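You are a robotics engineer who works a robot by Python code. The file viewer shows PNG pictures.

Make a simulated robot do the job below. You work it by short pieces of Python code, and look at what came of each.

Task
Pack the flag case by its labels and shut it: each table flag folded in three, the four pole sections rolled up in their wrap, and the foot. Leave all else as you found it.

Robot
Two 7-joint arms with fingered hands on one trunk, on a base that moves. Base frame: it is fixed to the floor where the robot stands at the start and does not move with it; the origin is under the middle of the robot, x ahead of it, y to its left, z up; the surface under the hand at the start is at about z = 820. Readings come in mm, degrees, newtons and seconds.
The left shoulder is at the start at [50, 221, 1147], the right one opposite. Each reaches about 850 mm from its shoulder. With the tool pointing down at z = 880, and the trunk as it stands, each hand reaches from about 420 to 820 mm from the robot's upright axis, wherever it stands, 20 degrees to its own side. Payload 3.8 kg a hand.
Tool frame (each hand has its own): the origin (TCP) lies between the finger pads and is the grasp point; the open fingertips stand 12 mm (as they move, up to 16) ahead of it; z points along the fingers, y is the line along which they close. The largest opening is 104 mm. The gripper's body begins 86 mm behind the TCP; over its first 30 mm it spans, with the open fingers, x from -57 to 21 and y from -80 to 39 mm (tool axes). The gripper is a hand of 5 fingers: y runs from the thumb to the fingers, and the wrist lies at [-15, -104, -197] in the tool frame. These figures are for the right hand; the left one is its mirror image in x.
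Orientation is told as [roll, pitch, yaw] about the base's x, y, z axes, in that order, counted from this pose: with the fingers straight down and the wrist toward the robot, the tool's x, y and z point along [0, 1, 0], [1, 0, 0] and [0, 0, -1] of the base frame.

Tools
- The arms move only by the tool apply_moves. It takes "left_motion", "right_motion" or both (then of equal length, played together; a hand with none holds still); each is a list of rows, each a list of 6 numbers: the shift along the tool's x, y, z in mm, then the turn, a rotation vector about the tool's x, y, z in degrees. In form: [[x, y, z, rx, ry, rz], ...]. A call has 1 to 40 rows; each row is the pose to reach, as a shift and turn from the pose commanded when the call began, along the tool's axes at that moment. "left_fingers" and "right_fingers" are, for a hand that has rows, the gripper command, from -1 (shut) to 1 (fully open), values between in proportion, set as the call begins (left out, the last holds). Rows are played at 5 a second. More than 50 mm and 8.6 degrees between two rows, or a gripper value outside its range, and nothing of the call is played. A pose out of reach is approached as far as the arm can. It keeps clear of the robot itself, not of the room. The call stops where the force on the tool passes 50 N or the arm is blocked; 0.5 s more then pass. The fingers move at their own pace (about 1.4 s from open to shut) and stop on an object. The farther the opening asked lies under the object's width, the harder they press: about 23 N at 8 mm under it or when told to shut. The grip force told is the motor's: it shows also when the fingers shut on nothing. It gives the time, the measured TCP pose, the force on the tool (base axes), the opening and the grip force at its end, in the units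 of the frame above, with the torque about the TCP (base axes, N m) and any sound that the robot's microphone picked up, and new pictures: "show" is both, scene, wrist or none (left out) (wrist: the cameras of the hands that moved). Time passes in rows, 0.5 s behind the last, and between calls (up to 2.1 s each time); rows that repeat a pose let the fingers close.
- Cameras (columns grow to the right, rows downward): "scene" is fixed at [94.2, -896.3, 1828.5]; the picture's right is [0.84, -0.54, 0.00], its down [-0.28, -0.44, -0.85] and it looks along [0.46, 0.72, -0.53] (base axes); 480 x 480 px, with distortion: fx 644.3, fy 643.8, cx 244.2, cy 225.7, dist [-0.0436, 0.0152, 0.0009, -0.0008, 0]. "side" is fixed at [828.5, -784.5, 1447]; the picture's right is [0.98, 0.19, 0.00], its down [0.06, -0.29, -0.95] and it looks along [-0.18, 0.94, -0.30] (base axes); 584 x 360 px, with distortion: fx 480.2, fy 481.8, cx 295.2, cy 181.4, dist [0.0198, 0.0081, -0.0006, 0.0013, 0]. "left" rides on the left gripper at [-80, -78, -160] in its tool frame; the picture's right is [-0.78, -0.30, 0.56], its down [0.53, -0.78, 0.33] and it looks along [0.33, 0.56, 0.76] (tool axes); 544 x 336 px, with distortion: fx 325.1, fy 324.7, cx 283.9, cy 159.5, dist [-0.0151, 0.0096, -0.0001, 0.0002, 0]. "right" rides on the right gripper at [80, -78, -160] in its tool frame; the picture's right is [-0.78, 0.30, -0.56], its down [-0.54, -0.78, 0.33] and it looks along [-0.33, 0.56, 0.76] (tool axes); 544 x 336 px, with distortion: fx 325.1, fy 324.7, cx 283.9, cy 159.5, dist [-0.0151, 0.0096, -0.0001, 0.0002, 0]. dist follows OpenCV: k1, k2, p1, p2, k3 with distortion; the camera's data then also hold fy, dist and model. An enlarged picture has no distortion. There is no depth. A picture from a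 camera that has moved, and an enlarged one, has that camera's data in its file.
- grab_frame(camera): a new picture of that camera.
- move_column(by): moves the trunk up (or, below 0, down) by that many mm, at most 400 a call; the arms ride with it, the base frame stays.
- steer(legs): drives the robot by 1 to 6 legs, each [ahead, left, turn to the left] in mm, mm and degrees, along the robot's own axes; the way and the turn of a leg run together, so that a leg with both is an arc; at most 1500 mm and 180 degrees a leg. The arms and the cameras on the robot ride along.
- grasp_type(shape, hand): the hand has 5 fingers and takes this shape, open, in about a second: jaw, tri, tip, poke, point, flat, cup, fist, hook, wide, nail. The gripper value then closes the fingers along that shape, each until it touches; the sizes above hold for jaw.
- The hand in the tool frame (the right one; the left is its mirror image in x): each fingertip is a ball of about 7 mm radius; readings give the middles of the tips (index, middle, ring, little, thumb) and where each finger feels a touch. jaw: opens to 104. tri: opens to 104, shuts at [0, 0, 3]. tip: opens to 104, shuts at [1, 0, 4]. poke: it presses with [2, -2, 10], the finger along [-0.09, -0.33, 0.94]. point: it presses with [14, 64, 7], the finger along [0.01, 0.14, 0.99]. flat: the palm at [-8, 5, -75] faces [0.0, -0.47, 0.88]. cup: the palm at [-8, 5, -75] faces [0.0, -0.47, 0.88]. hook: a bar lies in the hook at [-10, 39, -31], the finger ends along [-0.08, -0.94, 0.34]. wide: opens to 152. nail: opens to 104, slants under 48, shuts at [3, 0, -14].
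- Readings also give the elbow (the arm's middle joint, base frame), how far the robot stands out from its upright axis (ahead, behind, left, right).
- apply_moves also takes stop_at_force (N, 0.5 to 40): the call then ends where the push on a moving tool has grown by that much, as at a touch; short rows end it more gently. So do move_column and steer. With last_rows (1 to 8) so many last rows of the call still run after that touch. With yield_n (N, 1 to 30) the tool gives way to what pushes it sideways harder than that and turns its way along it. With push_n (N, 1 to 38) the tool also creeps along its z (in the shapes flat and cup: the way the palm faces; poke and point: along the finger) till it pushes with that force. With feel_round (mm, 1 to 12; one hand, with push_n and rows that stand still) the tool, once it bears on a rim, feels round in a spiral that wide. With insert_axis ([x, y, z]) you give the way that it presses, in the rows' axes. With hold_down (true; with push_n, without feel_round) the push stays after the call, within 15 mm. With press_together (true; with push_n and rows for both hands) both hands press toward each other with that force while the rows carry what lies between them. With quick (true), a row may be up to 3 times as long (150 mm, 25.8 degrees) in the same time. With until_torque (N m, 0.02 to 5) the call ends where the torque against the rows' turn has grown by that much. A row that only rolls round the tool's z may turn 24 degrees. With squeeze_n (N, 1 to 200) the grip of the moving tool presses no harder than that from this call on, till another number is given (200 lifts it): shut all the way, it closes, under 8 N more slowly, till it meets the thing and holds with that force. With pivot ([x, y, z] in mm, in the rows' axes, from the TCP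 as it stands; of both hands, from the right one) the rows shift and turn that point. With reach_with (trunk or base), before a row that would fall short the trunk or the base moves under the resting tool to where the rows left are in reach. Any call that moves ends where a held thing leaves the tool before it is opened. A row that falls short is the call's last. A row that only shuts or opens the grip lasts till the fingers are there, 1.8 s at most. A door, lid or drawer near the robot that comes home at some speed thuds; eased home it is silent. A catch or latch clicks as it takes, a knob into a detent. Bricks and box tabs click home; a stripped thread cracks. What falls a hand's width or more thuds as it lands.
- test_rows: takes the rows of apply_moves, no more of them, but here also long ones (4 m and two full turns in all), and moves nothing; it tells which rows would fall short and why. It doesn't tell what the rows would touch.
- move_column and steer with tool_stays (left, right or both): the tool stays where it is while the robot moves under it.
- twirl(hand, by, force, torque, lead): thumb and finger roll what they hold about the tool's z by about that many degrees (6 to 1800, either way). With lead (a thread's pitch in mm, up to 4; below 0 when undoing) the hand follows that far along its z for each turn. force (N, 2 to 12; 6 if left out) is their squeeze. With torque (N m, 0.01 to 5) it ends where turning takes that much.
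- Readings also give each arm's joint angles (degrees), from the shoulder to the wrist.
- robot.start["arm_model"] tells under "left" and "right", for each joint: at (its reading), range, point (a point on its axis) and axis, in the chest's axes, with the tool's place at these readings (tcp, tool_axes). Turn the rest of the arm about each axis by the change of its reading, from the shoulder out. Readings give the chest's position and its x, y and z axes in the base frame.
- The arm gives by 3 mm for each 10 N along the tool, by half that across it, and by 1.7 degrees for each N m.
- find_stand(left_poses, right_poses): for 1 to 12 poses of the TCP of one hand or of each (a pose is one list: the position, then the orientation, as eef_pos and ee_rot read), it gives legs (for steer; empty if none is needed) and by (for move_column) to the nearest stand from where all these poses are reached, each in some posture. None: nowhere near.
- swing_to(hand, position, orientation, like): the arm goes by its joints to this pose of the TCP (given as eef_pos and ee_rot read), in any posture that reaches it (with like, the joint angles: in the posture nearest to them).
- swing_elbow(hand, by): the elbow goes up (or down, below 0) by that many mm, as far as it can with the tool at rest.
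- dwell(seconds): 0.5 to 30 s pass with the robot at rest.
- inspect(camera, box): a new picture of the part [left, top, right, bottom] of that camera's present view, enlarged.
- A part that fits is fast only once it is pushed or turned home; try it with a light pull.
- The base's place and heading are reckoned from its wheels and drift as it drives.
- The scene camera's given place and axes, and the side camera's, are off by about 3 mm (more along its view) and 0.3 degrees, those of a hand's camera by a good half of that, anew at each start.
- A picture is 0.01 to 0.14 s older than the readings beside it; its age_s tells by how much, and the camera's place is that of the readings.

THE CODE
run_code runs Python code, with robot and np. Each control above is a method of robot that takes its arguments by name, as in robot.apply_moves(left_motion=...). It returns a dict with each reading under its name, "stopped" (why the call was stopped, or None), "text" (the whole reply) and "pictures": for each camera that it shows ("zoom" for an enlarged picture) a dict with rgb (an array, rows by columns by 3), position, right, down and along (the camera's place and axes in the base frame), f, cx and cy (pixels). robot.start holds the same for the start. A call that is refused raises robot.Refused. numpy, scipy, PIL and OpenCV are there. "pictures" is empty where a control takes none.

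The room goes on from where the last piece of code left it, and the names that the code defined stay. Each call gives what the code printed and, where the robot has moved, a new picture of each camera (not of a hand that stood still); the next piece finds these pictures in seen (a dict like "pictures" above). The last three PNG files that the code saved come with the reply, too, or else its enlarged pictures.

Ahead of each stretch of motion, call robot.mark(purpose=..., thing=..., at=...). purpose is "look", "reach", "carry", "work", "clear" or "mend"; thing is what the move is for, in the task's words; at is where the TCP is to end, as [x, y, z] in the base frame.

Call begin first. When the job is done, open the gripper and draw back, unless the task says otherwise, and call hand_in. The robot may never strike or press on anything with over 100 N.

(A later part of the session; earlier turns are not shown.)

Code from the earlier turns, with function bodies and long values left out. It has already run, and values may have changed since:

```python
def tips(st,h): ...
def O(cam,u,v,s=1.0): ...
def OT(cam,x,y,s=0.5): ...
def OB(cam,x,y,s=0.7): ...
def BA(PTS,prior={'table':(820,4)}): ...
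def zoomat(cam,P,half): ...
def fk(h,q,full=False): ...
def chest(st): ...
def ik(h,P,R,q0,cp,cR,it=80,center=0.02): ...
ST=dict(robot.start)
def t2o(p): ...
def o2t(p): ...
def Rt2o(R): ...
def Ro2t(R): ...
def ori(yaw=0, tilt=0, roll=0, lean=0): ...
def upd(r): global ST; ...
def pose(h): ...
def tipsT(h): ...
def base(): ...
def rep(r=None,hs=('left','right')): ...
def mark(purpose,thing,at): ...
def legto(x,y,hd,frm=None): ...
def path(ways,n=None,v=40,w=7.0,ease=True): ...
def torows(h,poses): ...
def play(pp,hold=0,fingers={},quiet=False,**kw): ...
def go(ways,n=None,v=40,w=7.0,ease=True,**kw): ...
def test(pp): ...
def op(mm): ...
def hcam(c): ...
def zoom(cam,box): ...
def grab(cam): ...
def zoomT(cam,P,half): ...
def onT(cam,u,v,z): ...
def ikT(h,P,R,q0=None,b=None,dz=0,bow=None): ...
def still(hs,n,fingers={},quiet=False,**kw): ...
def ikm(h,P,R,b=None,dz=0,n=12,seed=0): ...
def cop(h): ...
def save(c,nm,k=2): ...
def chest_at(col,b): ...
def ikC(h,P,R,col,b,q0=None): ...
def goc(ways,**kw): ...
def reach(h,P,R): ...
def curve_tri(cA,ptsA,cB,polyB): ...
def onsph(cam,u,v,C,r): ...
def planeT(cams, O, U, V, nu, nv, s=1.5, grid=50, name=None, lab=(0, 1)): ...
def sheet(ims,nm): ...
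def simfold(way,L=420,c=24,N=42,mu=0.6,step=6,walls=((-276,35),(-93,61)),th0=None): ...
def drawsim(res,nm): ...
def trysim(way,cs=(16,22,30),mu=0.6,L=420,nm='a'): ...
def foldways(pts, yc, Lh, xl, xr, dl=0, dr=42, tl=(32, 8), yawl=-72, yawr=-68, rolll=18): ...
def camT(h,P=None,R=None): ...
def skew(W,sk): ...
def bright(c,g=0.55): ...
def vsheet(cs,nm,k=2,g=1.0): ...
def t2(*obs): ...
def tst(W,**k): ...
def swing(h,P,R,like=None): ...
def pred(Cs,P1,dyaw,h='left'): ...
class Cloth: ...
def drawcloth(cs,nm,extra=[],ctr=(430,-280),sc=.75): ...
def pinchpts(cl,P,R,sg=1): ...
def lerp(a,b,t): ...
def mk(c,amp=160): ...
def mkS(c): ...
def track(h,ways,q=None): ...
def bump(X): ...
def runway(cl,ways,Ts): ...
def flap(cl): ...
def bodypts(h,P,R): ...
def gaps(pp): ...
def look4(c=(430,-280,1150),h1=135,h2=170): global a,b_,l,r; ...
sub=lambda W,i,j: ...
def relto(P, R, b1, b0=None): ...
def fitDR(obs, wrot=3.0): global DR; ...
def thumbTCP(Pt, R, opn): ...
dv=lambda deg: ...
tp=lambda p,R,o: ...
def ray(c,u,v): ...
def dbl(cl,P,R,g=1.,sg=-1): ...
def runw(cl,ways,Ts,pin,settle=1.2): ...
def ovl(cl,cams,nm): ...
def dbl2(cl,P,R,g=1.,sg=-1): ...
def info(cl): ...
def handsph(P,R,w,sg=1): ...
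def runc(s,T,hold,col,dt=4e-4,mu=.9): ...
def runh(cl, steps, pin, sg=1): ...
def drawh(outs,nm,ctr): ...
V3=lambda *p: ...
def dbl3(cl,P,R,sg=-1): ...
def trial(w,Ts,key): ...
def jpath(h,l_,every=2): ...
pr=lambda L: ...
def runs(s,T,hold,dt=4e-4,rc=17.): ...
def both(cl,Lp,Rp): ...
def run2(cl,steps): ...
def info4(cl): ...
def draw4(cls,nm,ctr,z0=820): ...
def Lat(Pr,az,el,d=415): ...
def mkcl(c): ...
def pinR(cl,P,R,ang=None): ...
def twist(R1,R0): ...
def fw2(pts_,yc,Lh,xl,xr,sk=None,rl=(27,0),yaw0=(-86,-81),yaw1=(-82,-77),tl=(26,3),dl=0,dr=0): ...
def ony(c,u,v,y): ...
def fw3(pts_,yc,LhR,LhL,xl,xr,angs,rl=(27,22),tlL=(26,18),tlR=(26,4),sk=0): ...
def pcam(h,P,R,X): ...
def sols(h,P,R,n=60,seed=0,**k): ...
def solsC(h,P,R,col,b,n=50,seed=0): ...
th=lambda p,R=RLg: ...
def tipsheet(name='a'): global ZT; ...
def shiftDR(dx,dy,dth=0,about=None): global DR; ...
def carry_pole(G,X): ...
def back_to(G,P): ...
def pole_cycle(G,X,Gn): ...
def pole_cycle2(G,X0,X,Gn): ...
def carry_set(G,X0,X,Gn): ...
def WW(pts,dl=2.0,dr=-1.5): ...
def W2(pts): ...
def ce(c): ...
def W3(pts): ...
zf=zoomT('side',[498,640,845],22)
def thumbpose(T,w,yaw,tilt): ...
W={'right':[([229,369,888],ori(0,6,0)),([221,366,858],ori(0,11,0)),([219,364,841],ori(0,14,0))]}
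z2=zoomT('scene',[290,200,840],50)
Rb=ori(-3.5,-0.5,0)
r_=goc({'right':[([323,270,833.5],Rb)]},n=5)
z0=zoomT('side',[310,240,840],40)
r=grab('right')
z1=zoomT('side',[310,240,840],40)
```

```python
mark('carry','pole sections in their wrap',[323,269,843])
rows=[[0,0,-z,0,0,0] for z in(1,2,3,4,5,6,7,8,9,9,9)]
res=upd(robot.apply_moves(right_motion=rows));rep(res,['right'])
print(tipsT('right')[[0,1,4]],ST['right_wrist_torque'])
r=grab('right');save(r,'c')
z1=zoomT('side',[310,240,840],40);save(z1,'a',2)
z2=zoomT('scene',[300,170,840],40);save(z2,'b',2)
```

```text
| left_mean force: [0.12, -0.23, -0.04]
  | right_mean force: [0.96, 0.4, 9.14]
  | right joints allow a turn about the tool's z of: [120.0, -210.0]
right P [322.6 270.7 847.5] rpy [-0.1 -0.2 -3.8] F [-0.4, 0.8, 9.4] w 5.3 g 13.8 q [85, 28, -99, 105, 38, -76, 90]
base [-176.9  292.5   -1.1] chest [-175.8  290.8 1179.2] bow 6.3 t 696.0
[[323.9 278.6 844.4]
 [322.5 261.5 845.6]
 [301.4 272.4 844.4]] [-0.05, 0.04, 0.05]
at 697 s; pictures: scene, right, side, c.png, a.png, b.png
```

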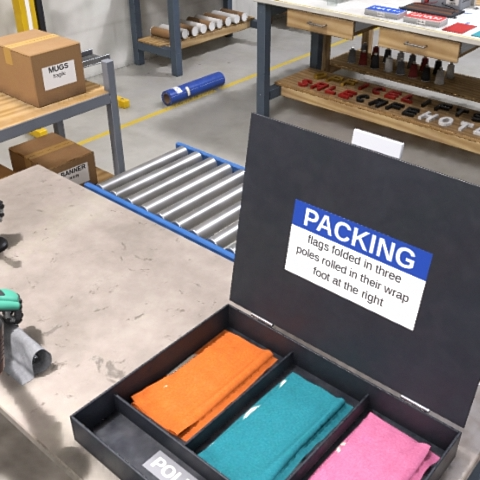

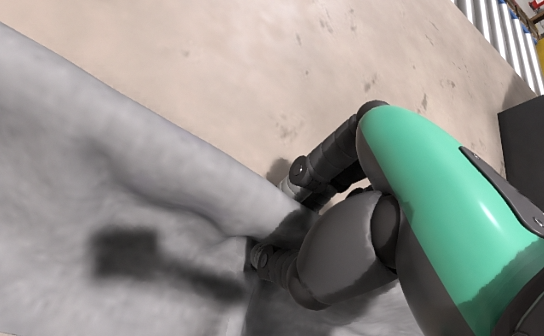

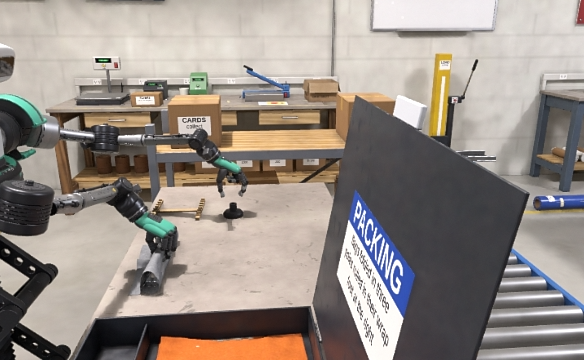

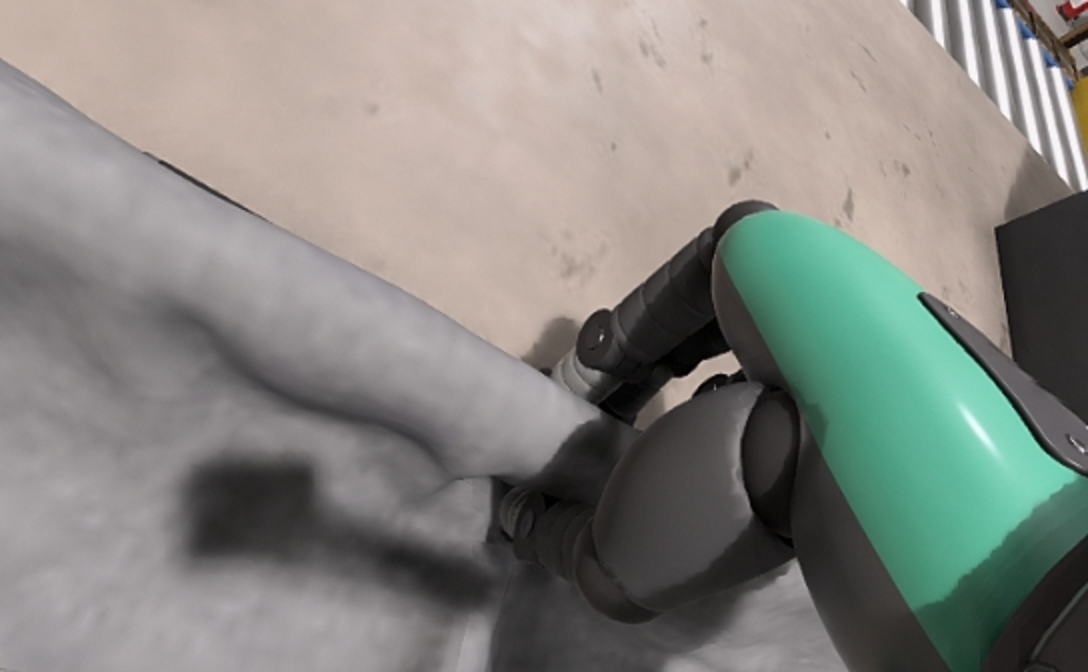

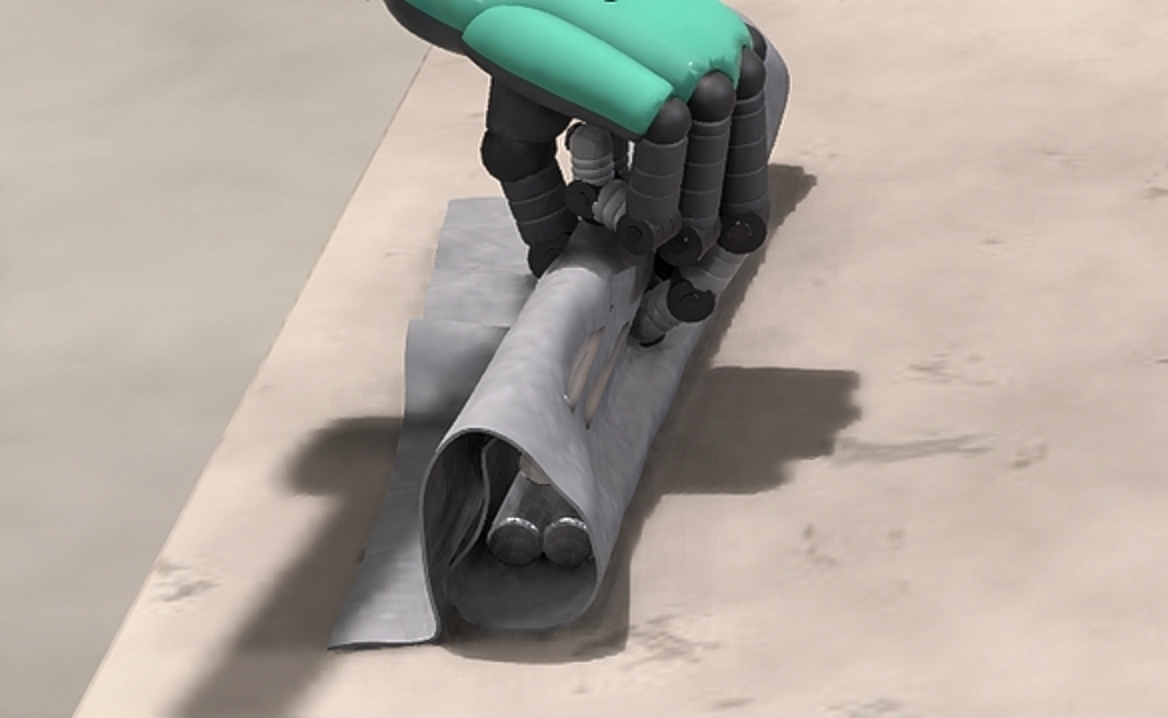

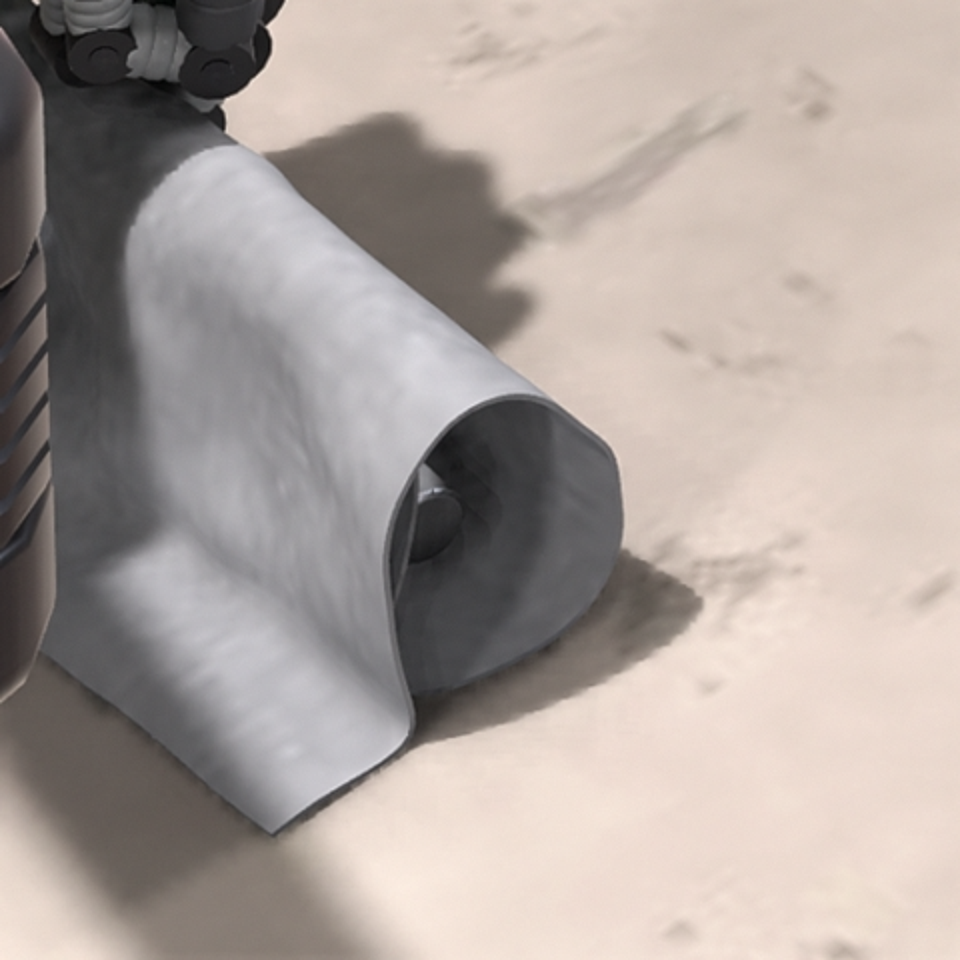

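```python
a=zoomT('side',[315,180,845],20);save(a,'a',2)
b=zoomT('right',[325,360,845],90);save(b,'b',2)
l=grab('left');save(l,'c')
print([ony(z1,u,v,y).round() for u,v,y in[(515,540,152),(567,540,152),(535,468,152)]])
print('slivers',[[ony(z1,u,v,y).round() for y in(150,200,250)] for u,v in[(568,403),(600,335),(587,428),(622,345)]])
```

```text
[array([303., 152., 830.]), array([318., 152., 829.]), array([311., 152., 852.])]
slivers [[array([322., 150., 873.]), array([311., 200., 848.]), array([300., 250., 823.])], [array([333., 150., 894.]), array([322., 200., 869.]), array([311., 250., 845.])], [array([327., 150., 865.]), array([316., 200., 839.]), array([305., 250., 814.])], [array([338., 150., 891.]), array([328., 200., 866.]), array([317., 250., 841.])]]
at 698 s; pictures: a.png, b.png, c.png
```

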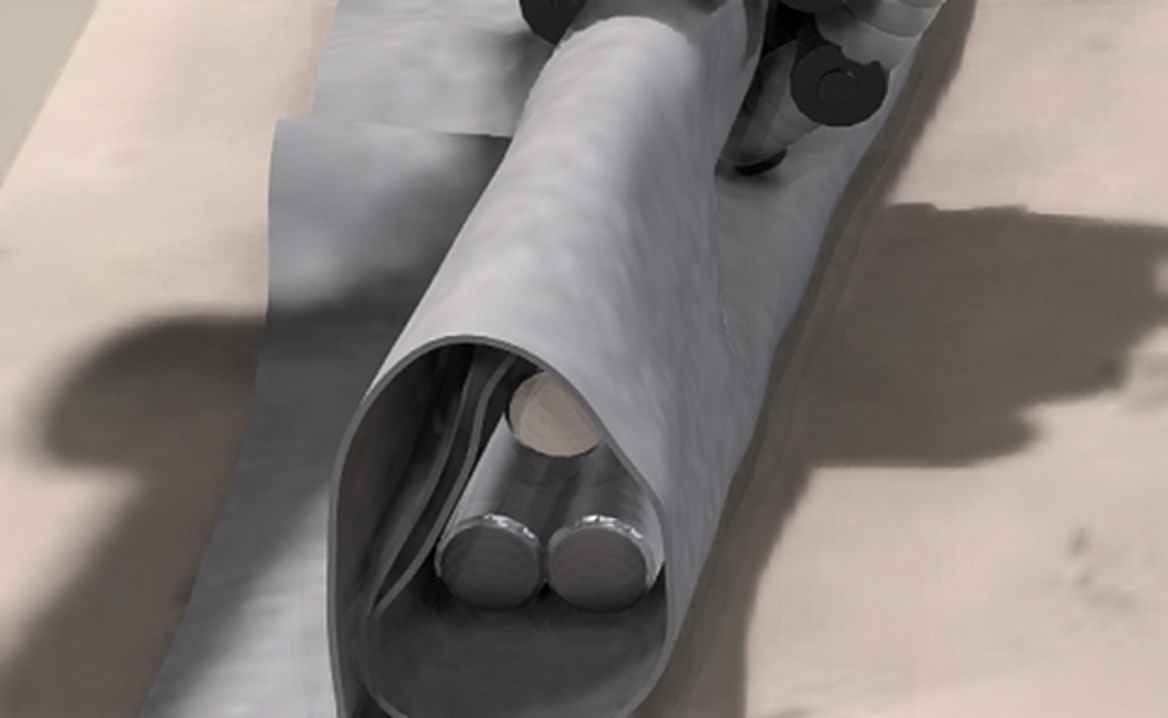

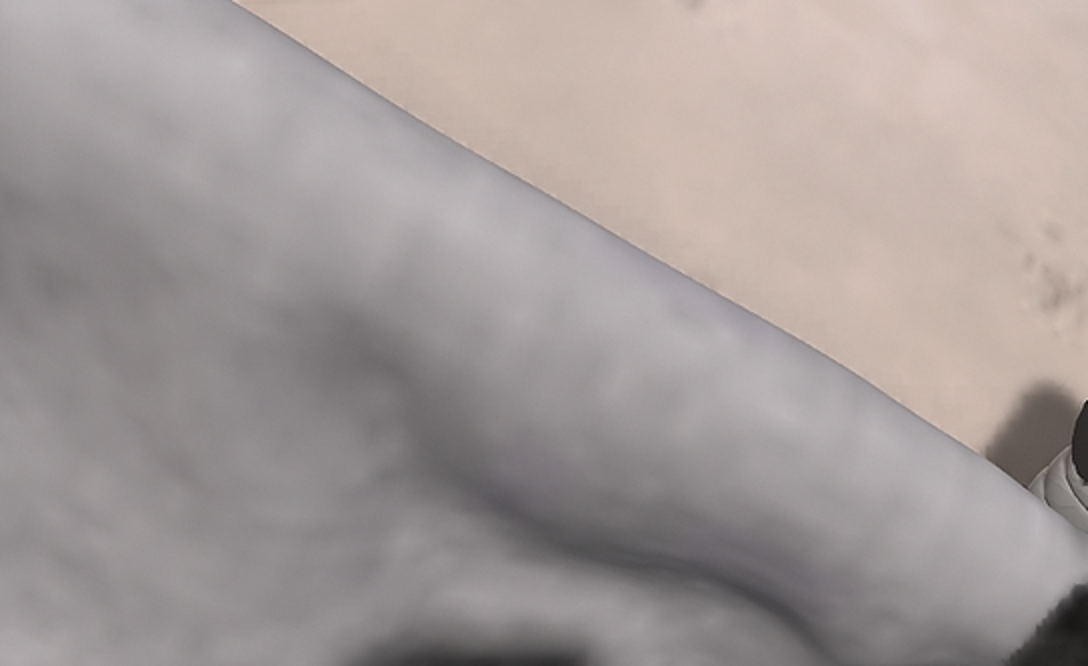

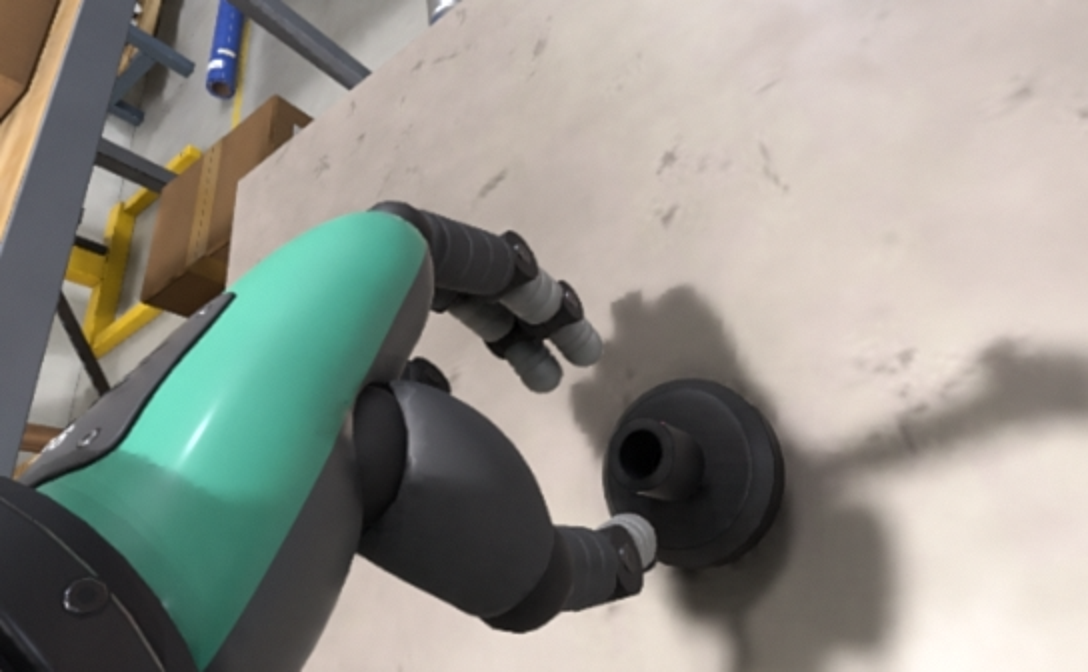

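```python
r=grab('right');save(r,'c')
b=zoom('right',[0,0,200,150]);save(b,'b',2)
a=zoomT('side',[320,330,850],30);save(a,'a',2)
rep(None,['right'])
```

```text
right P [322.6 270.7 847.5] rpy [-0.1 -0.2 -3.8] F [-0.4, 0.8, 9.4] w 5.3 g 13.8 q [85, 28, -99, 105, 38, -76, 90]
base [-176.9  292.5   -1.1] chest [-175.8  290.8 1179.2] bow 6.3 t 696.0
at 698 s; pictures: c.png, b.png, a.png
```

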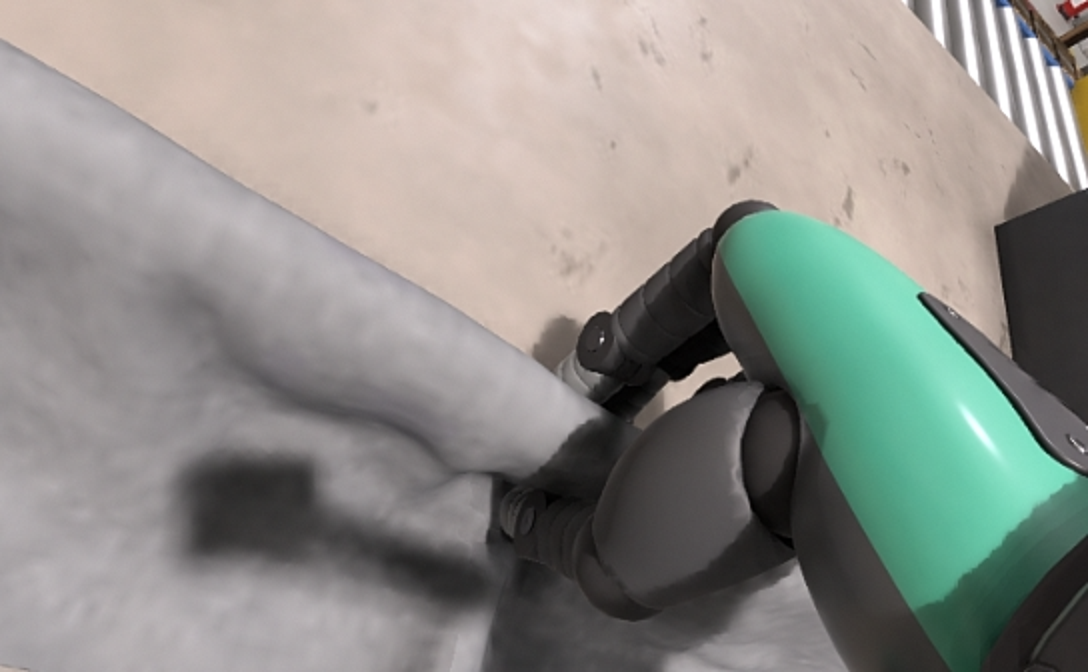

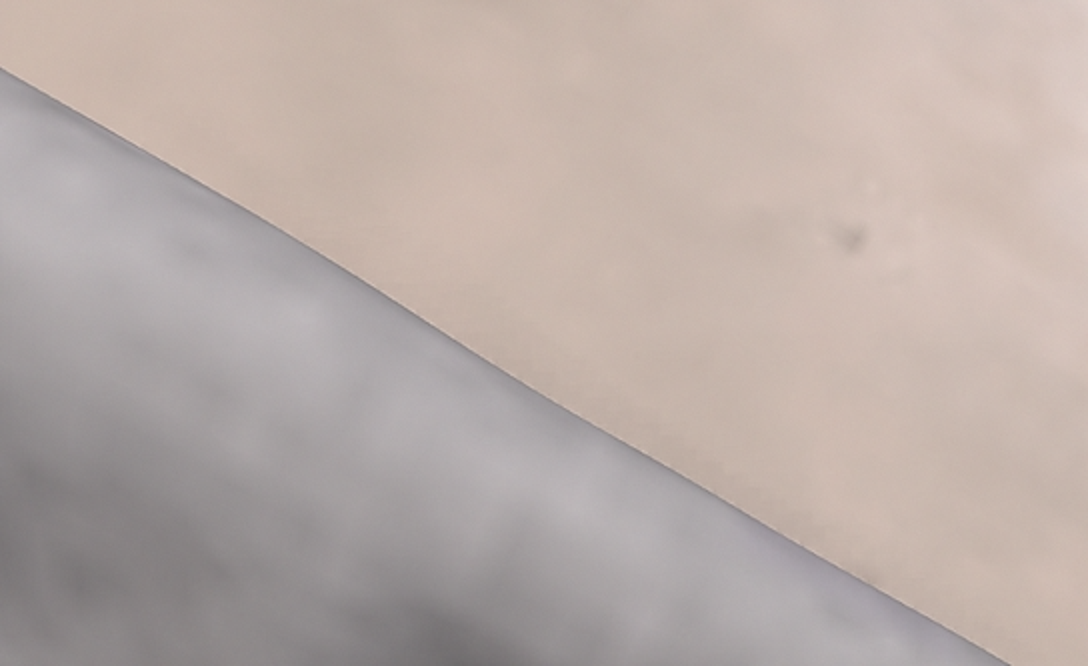

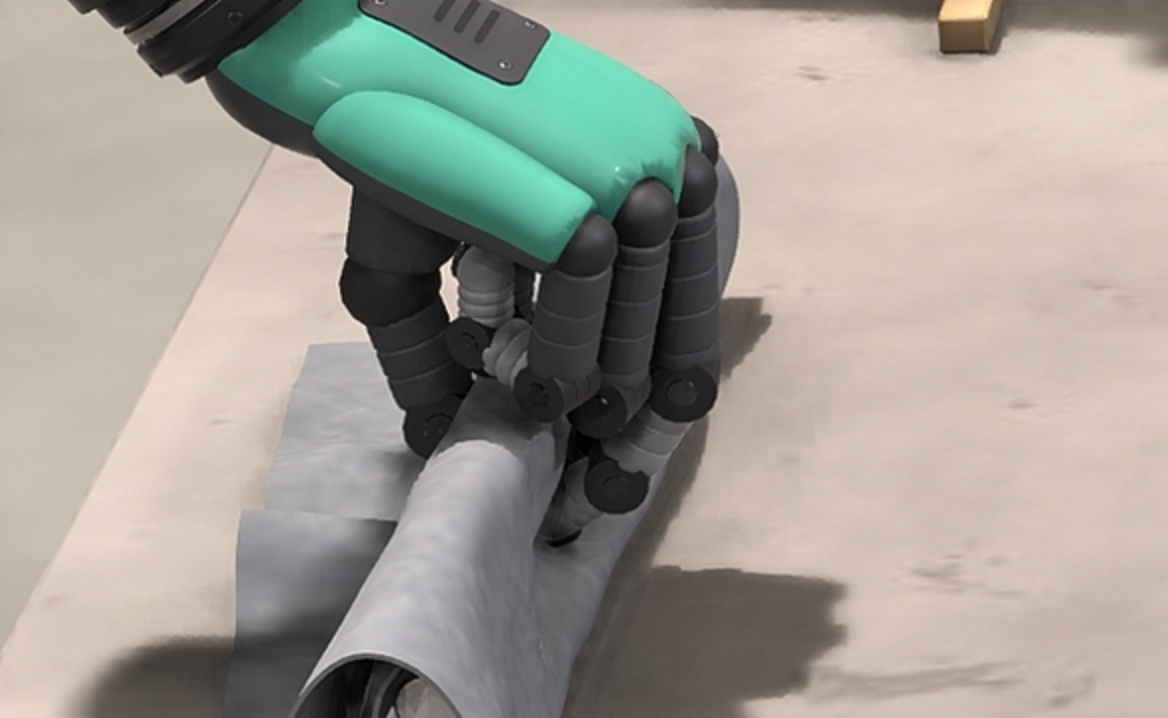

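```python
ftop=t2((zf,623,283),(l,640,456));print(ftop,onT(l,640/2,456/2,864))
rows=[[0,0,-z,0,0,0] for z in(2,4,6,8,11,14,17,20,23,25,25,25)]
res=upd(robot.apply_moves(right_motion=rows));rep(res,['right'])
print(tipsT('right')[[0,1,4]],ST['right_wrist_torque'])
r=grab('right');save(r,'c')
z1=zoomT('side',[310,240,860],40);save(z1,'a',2)
z2=zoomT('scene',[300,170,860],40);save(z2,'b',2)
```

```text
(array([504.5, 635.3, 866.4]), [0.7, 0.7]) [506.1 636.7 864. ]
  | left_mean force: [0.2, -0.21, -0.15]
  | right_mean force: [0.22, -0.01, -2.03]
  | right joints allow a turn about the tool's z of: [110.0, -210.0]
right P [324.  269.6 866.7] rpy [-0.2  0.  -3.7] F [0.0, -0.4, -1.3] w 1.6 g 16.1 q [87, 28, -98, 106, 41, -78, 90]
base [-176.9  292.5   -1.1] chest [-174.1  292.6 1179. ] bow 6.4 t 700.0
[[324.7 277.5 864.3]
 [320.9 260.6 864. ]
 [302.7 271.3 863.7]] [0.02, -0.03, 0.01]
at 700 s; pictures: scene, right, side, c.png, a.png, b.png
```

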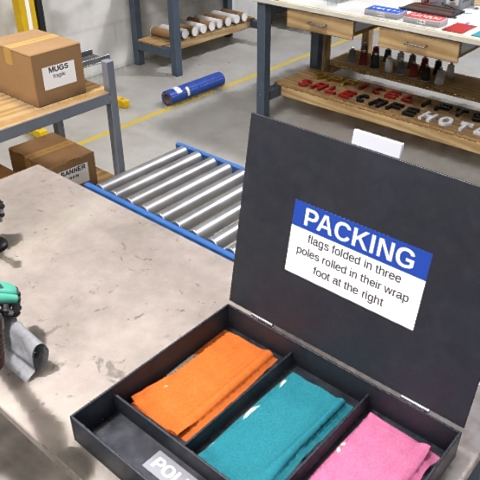

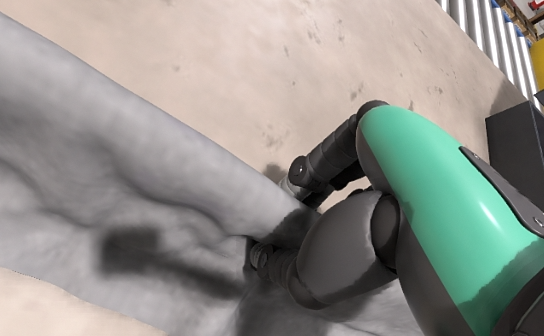

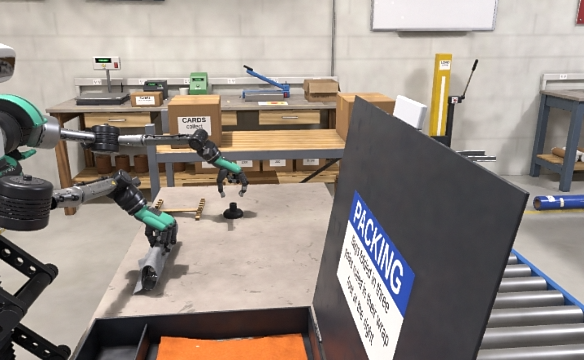

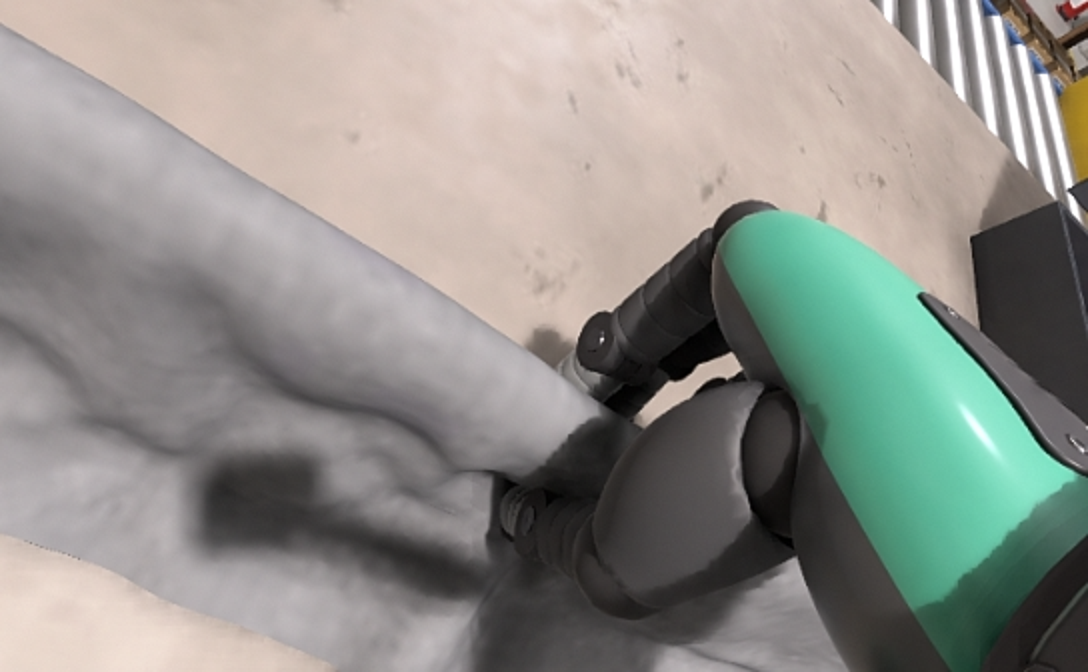

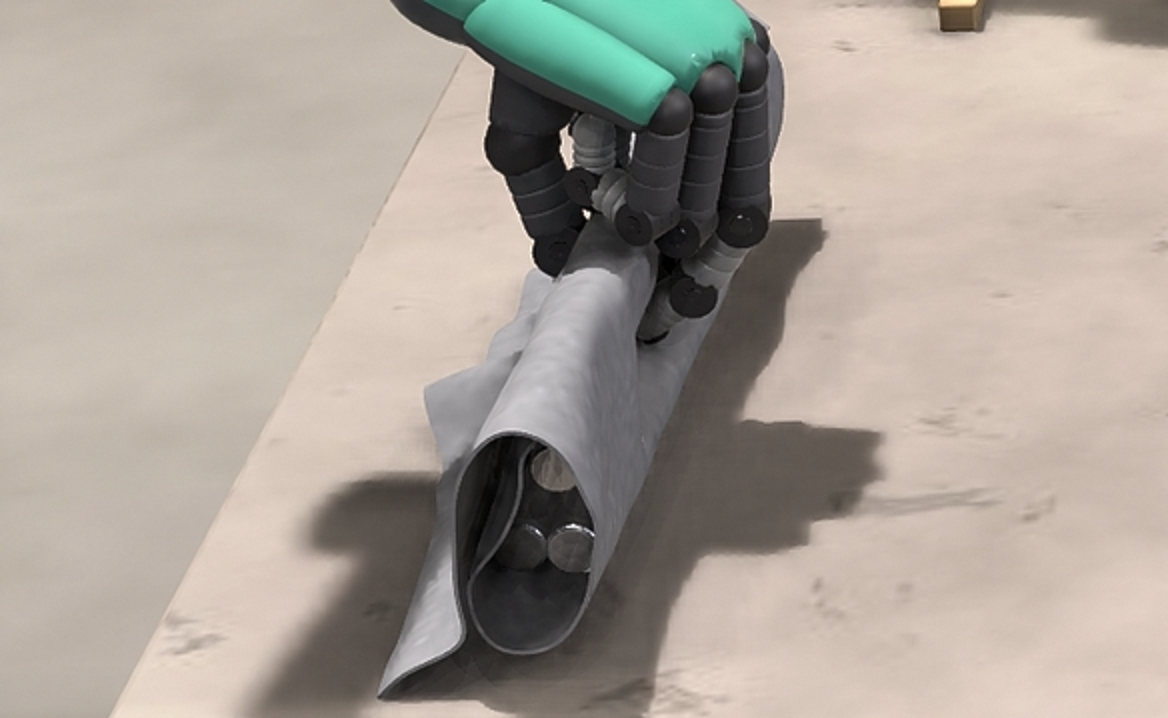

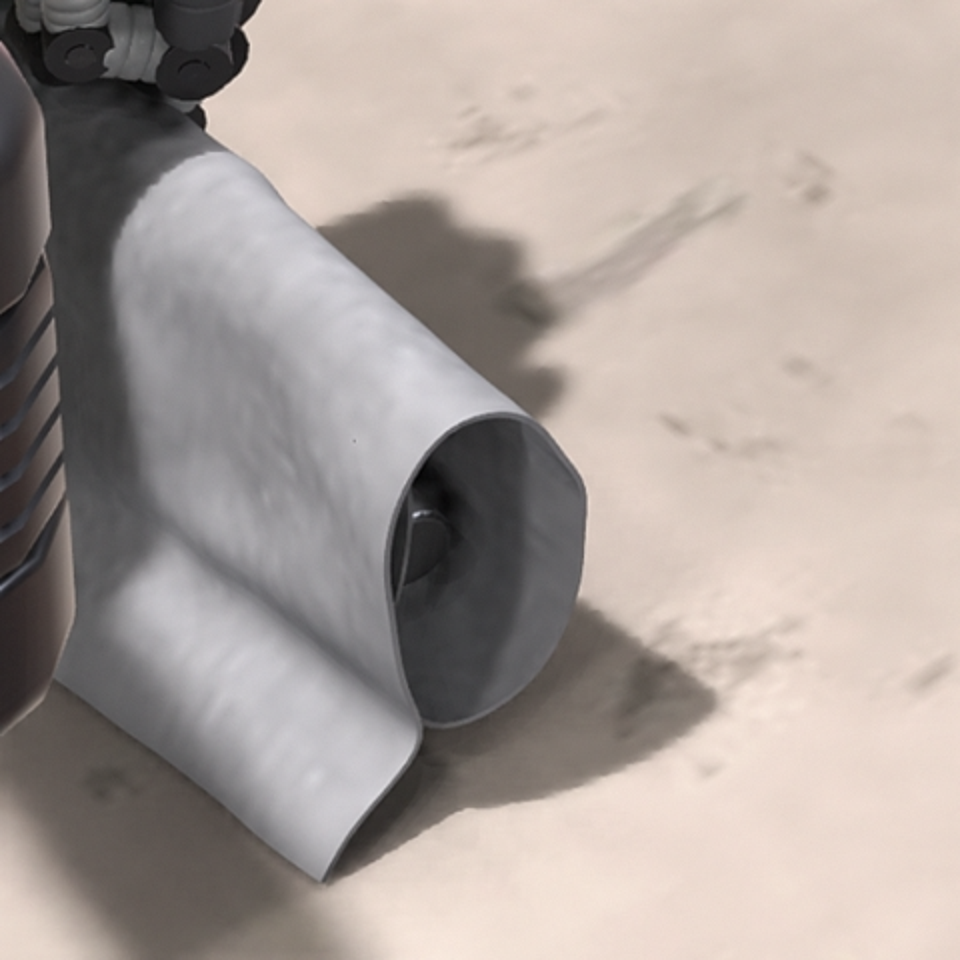

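```python
mark('reach','foot',[505,636,858])
RLf=ori(10,0,0)
r_=goc({'left':[([505,636,858.5],RLf)]},n=5,quiet=True)
if r_ and not r_['stopped']:
    r_=still(['left'],7,fingers={'left':-1},squeeze_n=22)
print(tipsT('left')[[0,1,4]])
a=zoomT('left',[505,636,850],80);save(a,'c')
z1=zoomT('side',[505,636,860],28);save(z1,'a',2)
```

```text
| left_mean force: [-0.19, -0.18, 0.07]
  | left_touch: [[-5.7, 13.4, 2.8], [6.6, 14.7, 3.2], -, -, [-0.3, -9.9, 2.2]]
  | right_mean force: [-0.03, 0.02, -1.78]
  | left joints allow a turn about the tool's z of: [50.0, -70.0]
left P [504.9 636.2 857.6] rpy [0.  0.2 9.9] F [-1.5, -0.8, 0.2] w 21.5 g 15.1 q [66, 45, -59, 65, 49, -56, 32]
base [-176.9  292.5   -1.1] chest [-174.1  292.5 1179. ] bow 6.4 t 704.5
[[523.9 630.4 854.3]
 [522.6 648.4 854.8]
 [489.9 632.6 855.2]]
at 705 s; pictures: scene, left, side, c.png, a.png
```

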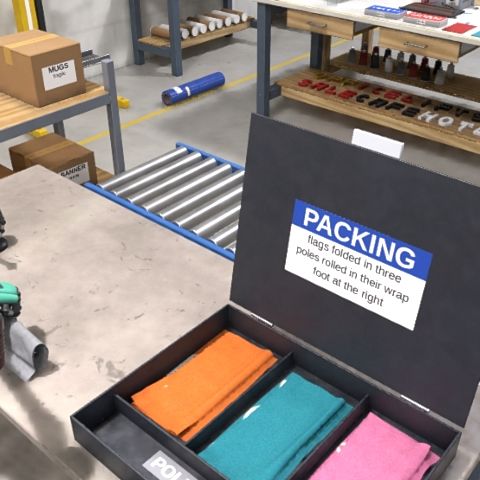

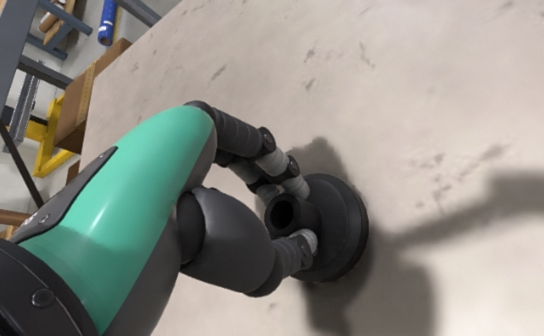

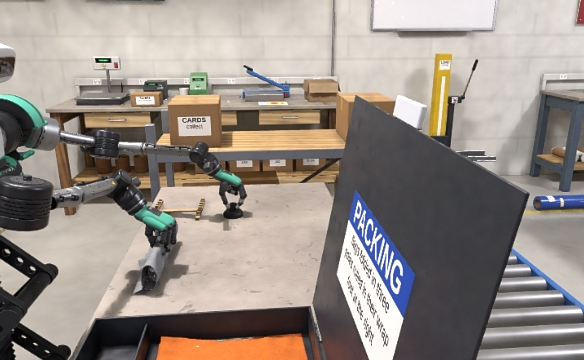

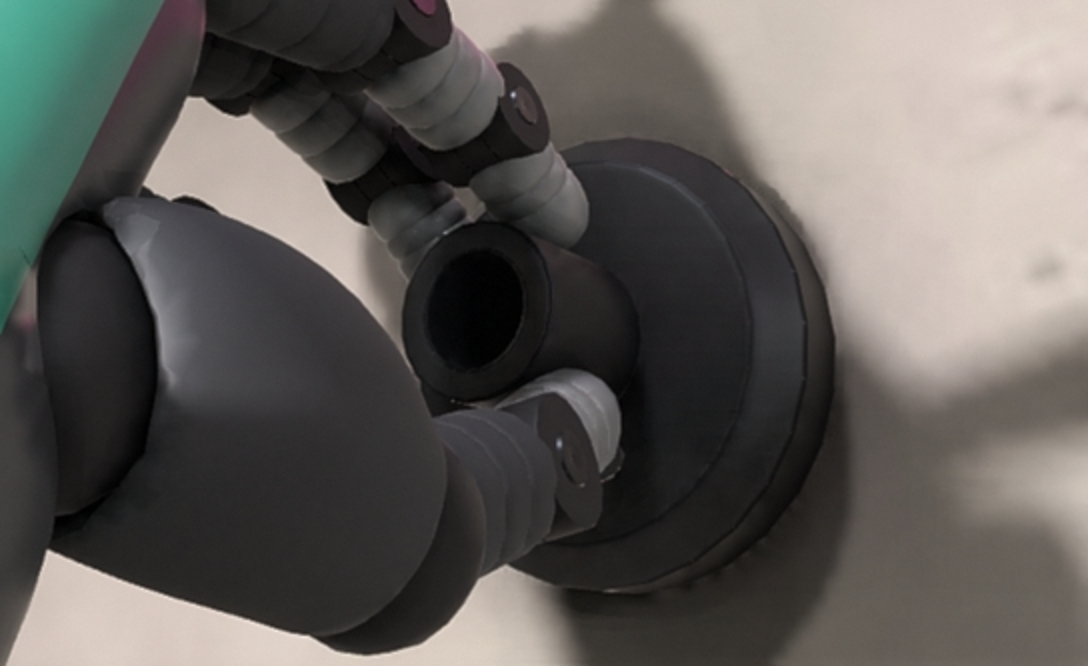

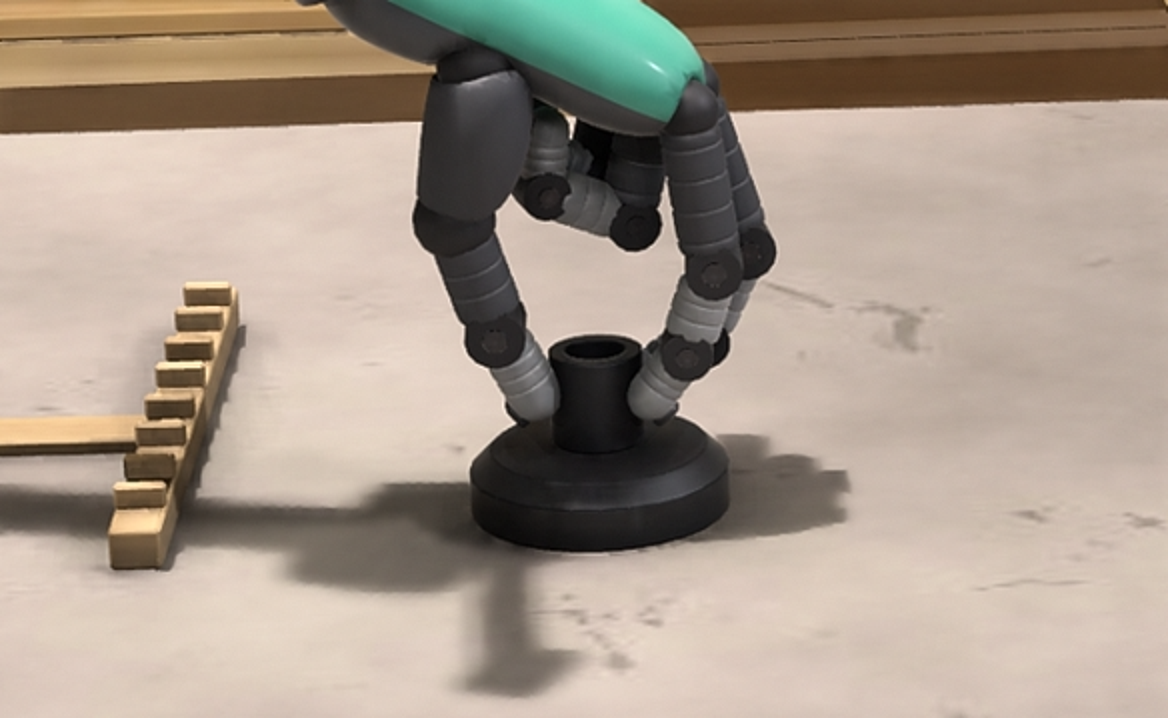

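```python
mark('carry','pole sections in their wrap, and the foot',[335,235,992])
Rc=ori(-1,0,0)
W={'left':[([505,636,880],RLf),([470,610,945],ori(8,0,0)),([400,570,970],ori(5,0,0))],
   'right':[([324,268,890],ori(-3.5,0,0)),([328,255,950],ori(-2,0,0)),([335,235,992],Rc)]}
print(tst(W),gaps(path(W)))
r_=goc(W,v=18,hold=2)
print(tipsT('right')[[0,1,4]],ST['right_wrist_torque'])
l=grab('left');r=grab('right');vsheet([l,r],'c')
z1=zoomT('side',[325,200,970],50);save(z1,'a',2)
z2=zoomT('scene',[325,170,970],55);save(z2,'b',2)
```

```text
every row is in reach [222, 220, 204, 184, 162, 142, 135]
  | left_mean force: [-0.17, -0.18, -5.17]
  | left_touch: [[-6.1, 12.5, 3.2], [6.3, 15.5, 4.4], -, -, [0.8, -8.9, 1.7]]
  | right_mean force: [-0.13, -0.16, -1.71]
  | left joints allow a turn about the tool's z of: [130.0, -150.0]
  | right joints allow a turn about the tool's z of: [130.0, -210.0]
left P [400.  570.5 969.5] rpy [-0.1 -0.5  5.1] F [0.4, 0.0, -5.4] w 19.1 g 22.3 q [68, 62, -58, 105, 53, -73, 46]
right P [335.2 234.9 992.8] rpy [ 0.1  0.4 -1.1] F [0.1, 0.6, -2.7] w 1.6 g 16.0 q [98, 36, -89, 111, 56, -82, 77]
base [-176.9  292.5   -1.1] chest [-174.1  292.8 1181.7] bow 6.4 t 708.2
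[[335.5 242.8 990.4]
 [332.5 225.7 990.1]
 [313.9 235.6 989.9]] [0.02, -0.02, 0.01]
at 708 s; pictures: scene, right, left, side, c.png, a.png, b.png
```

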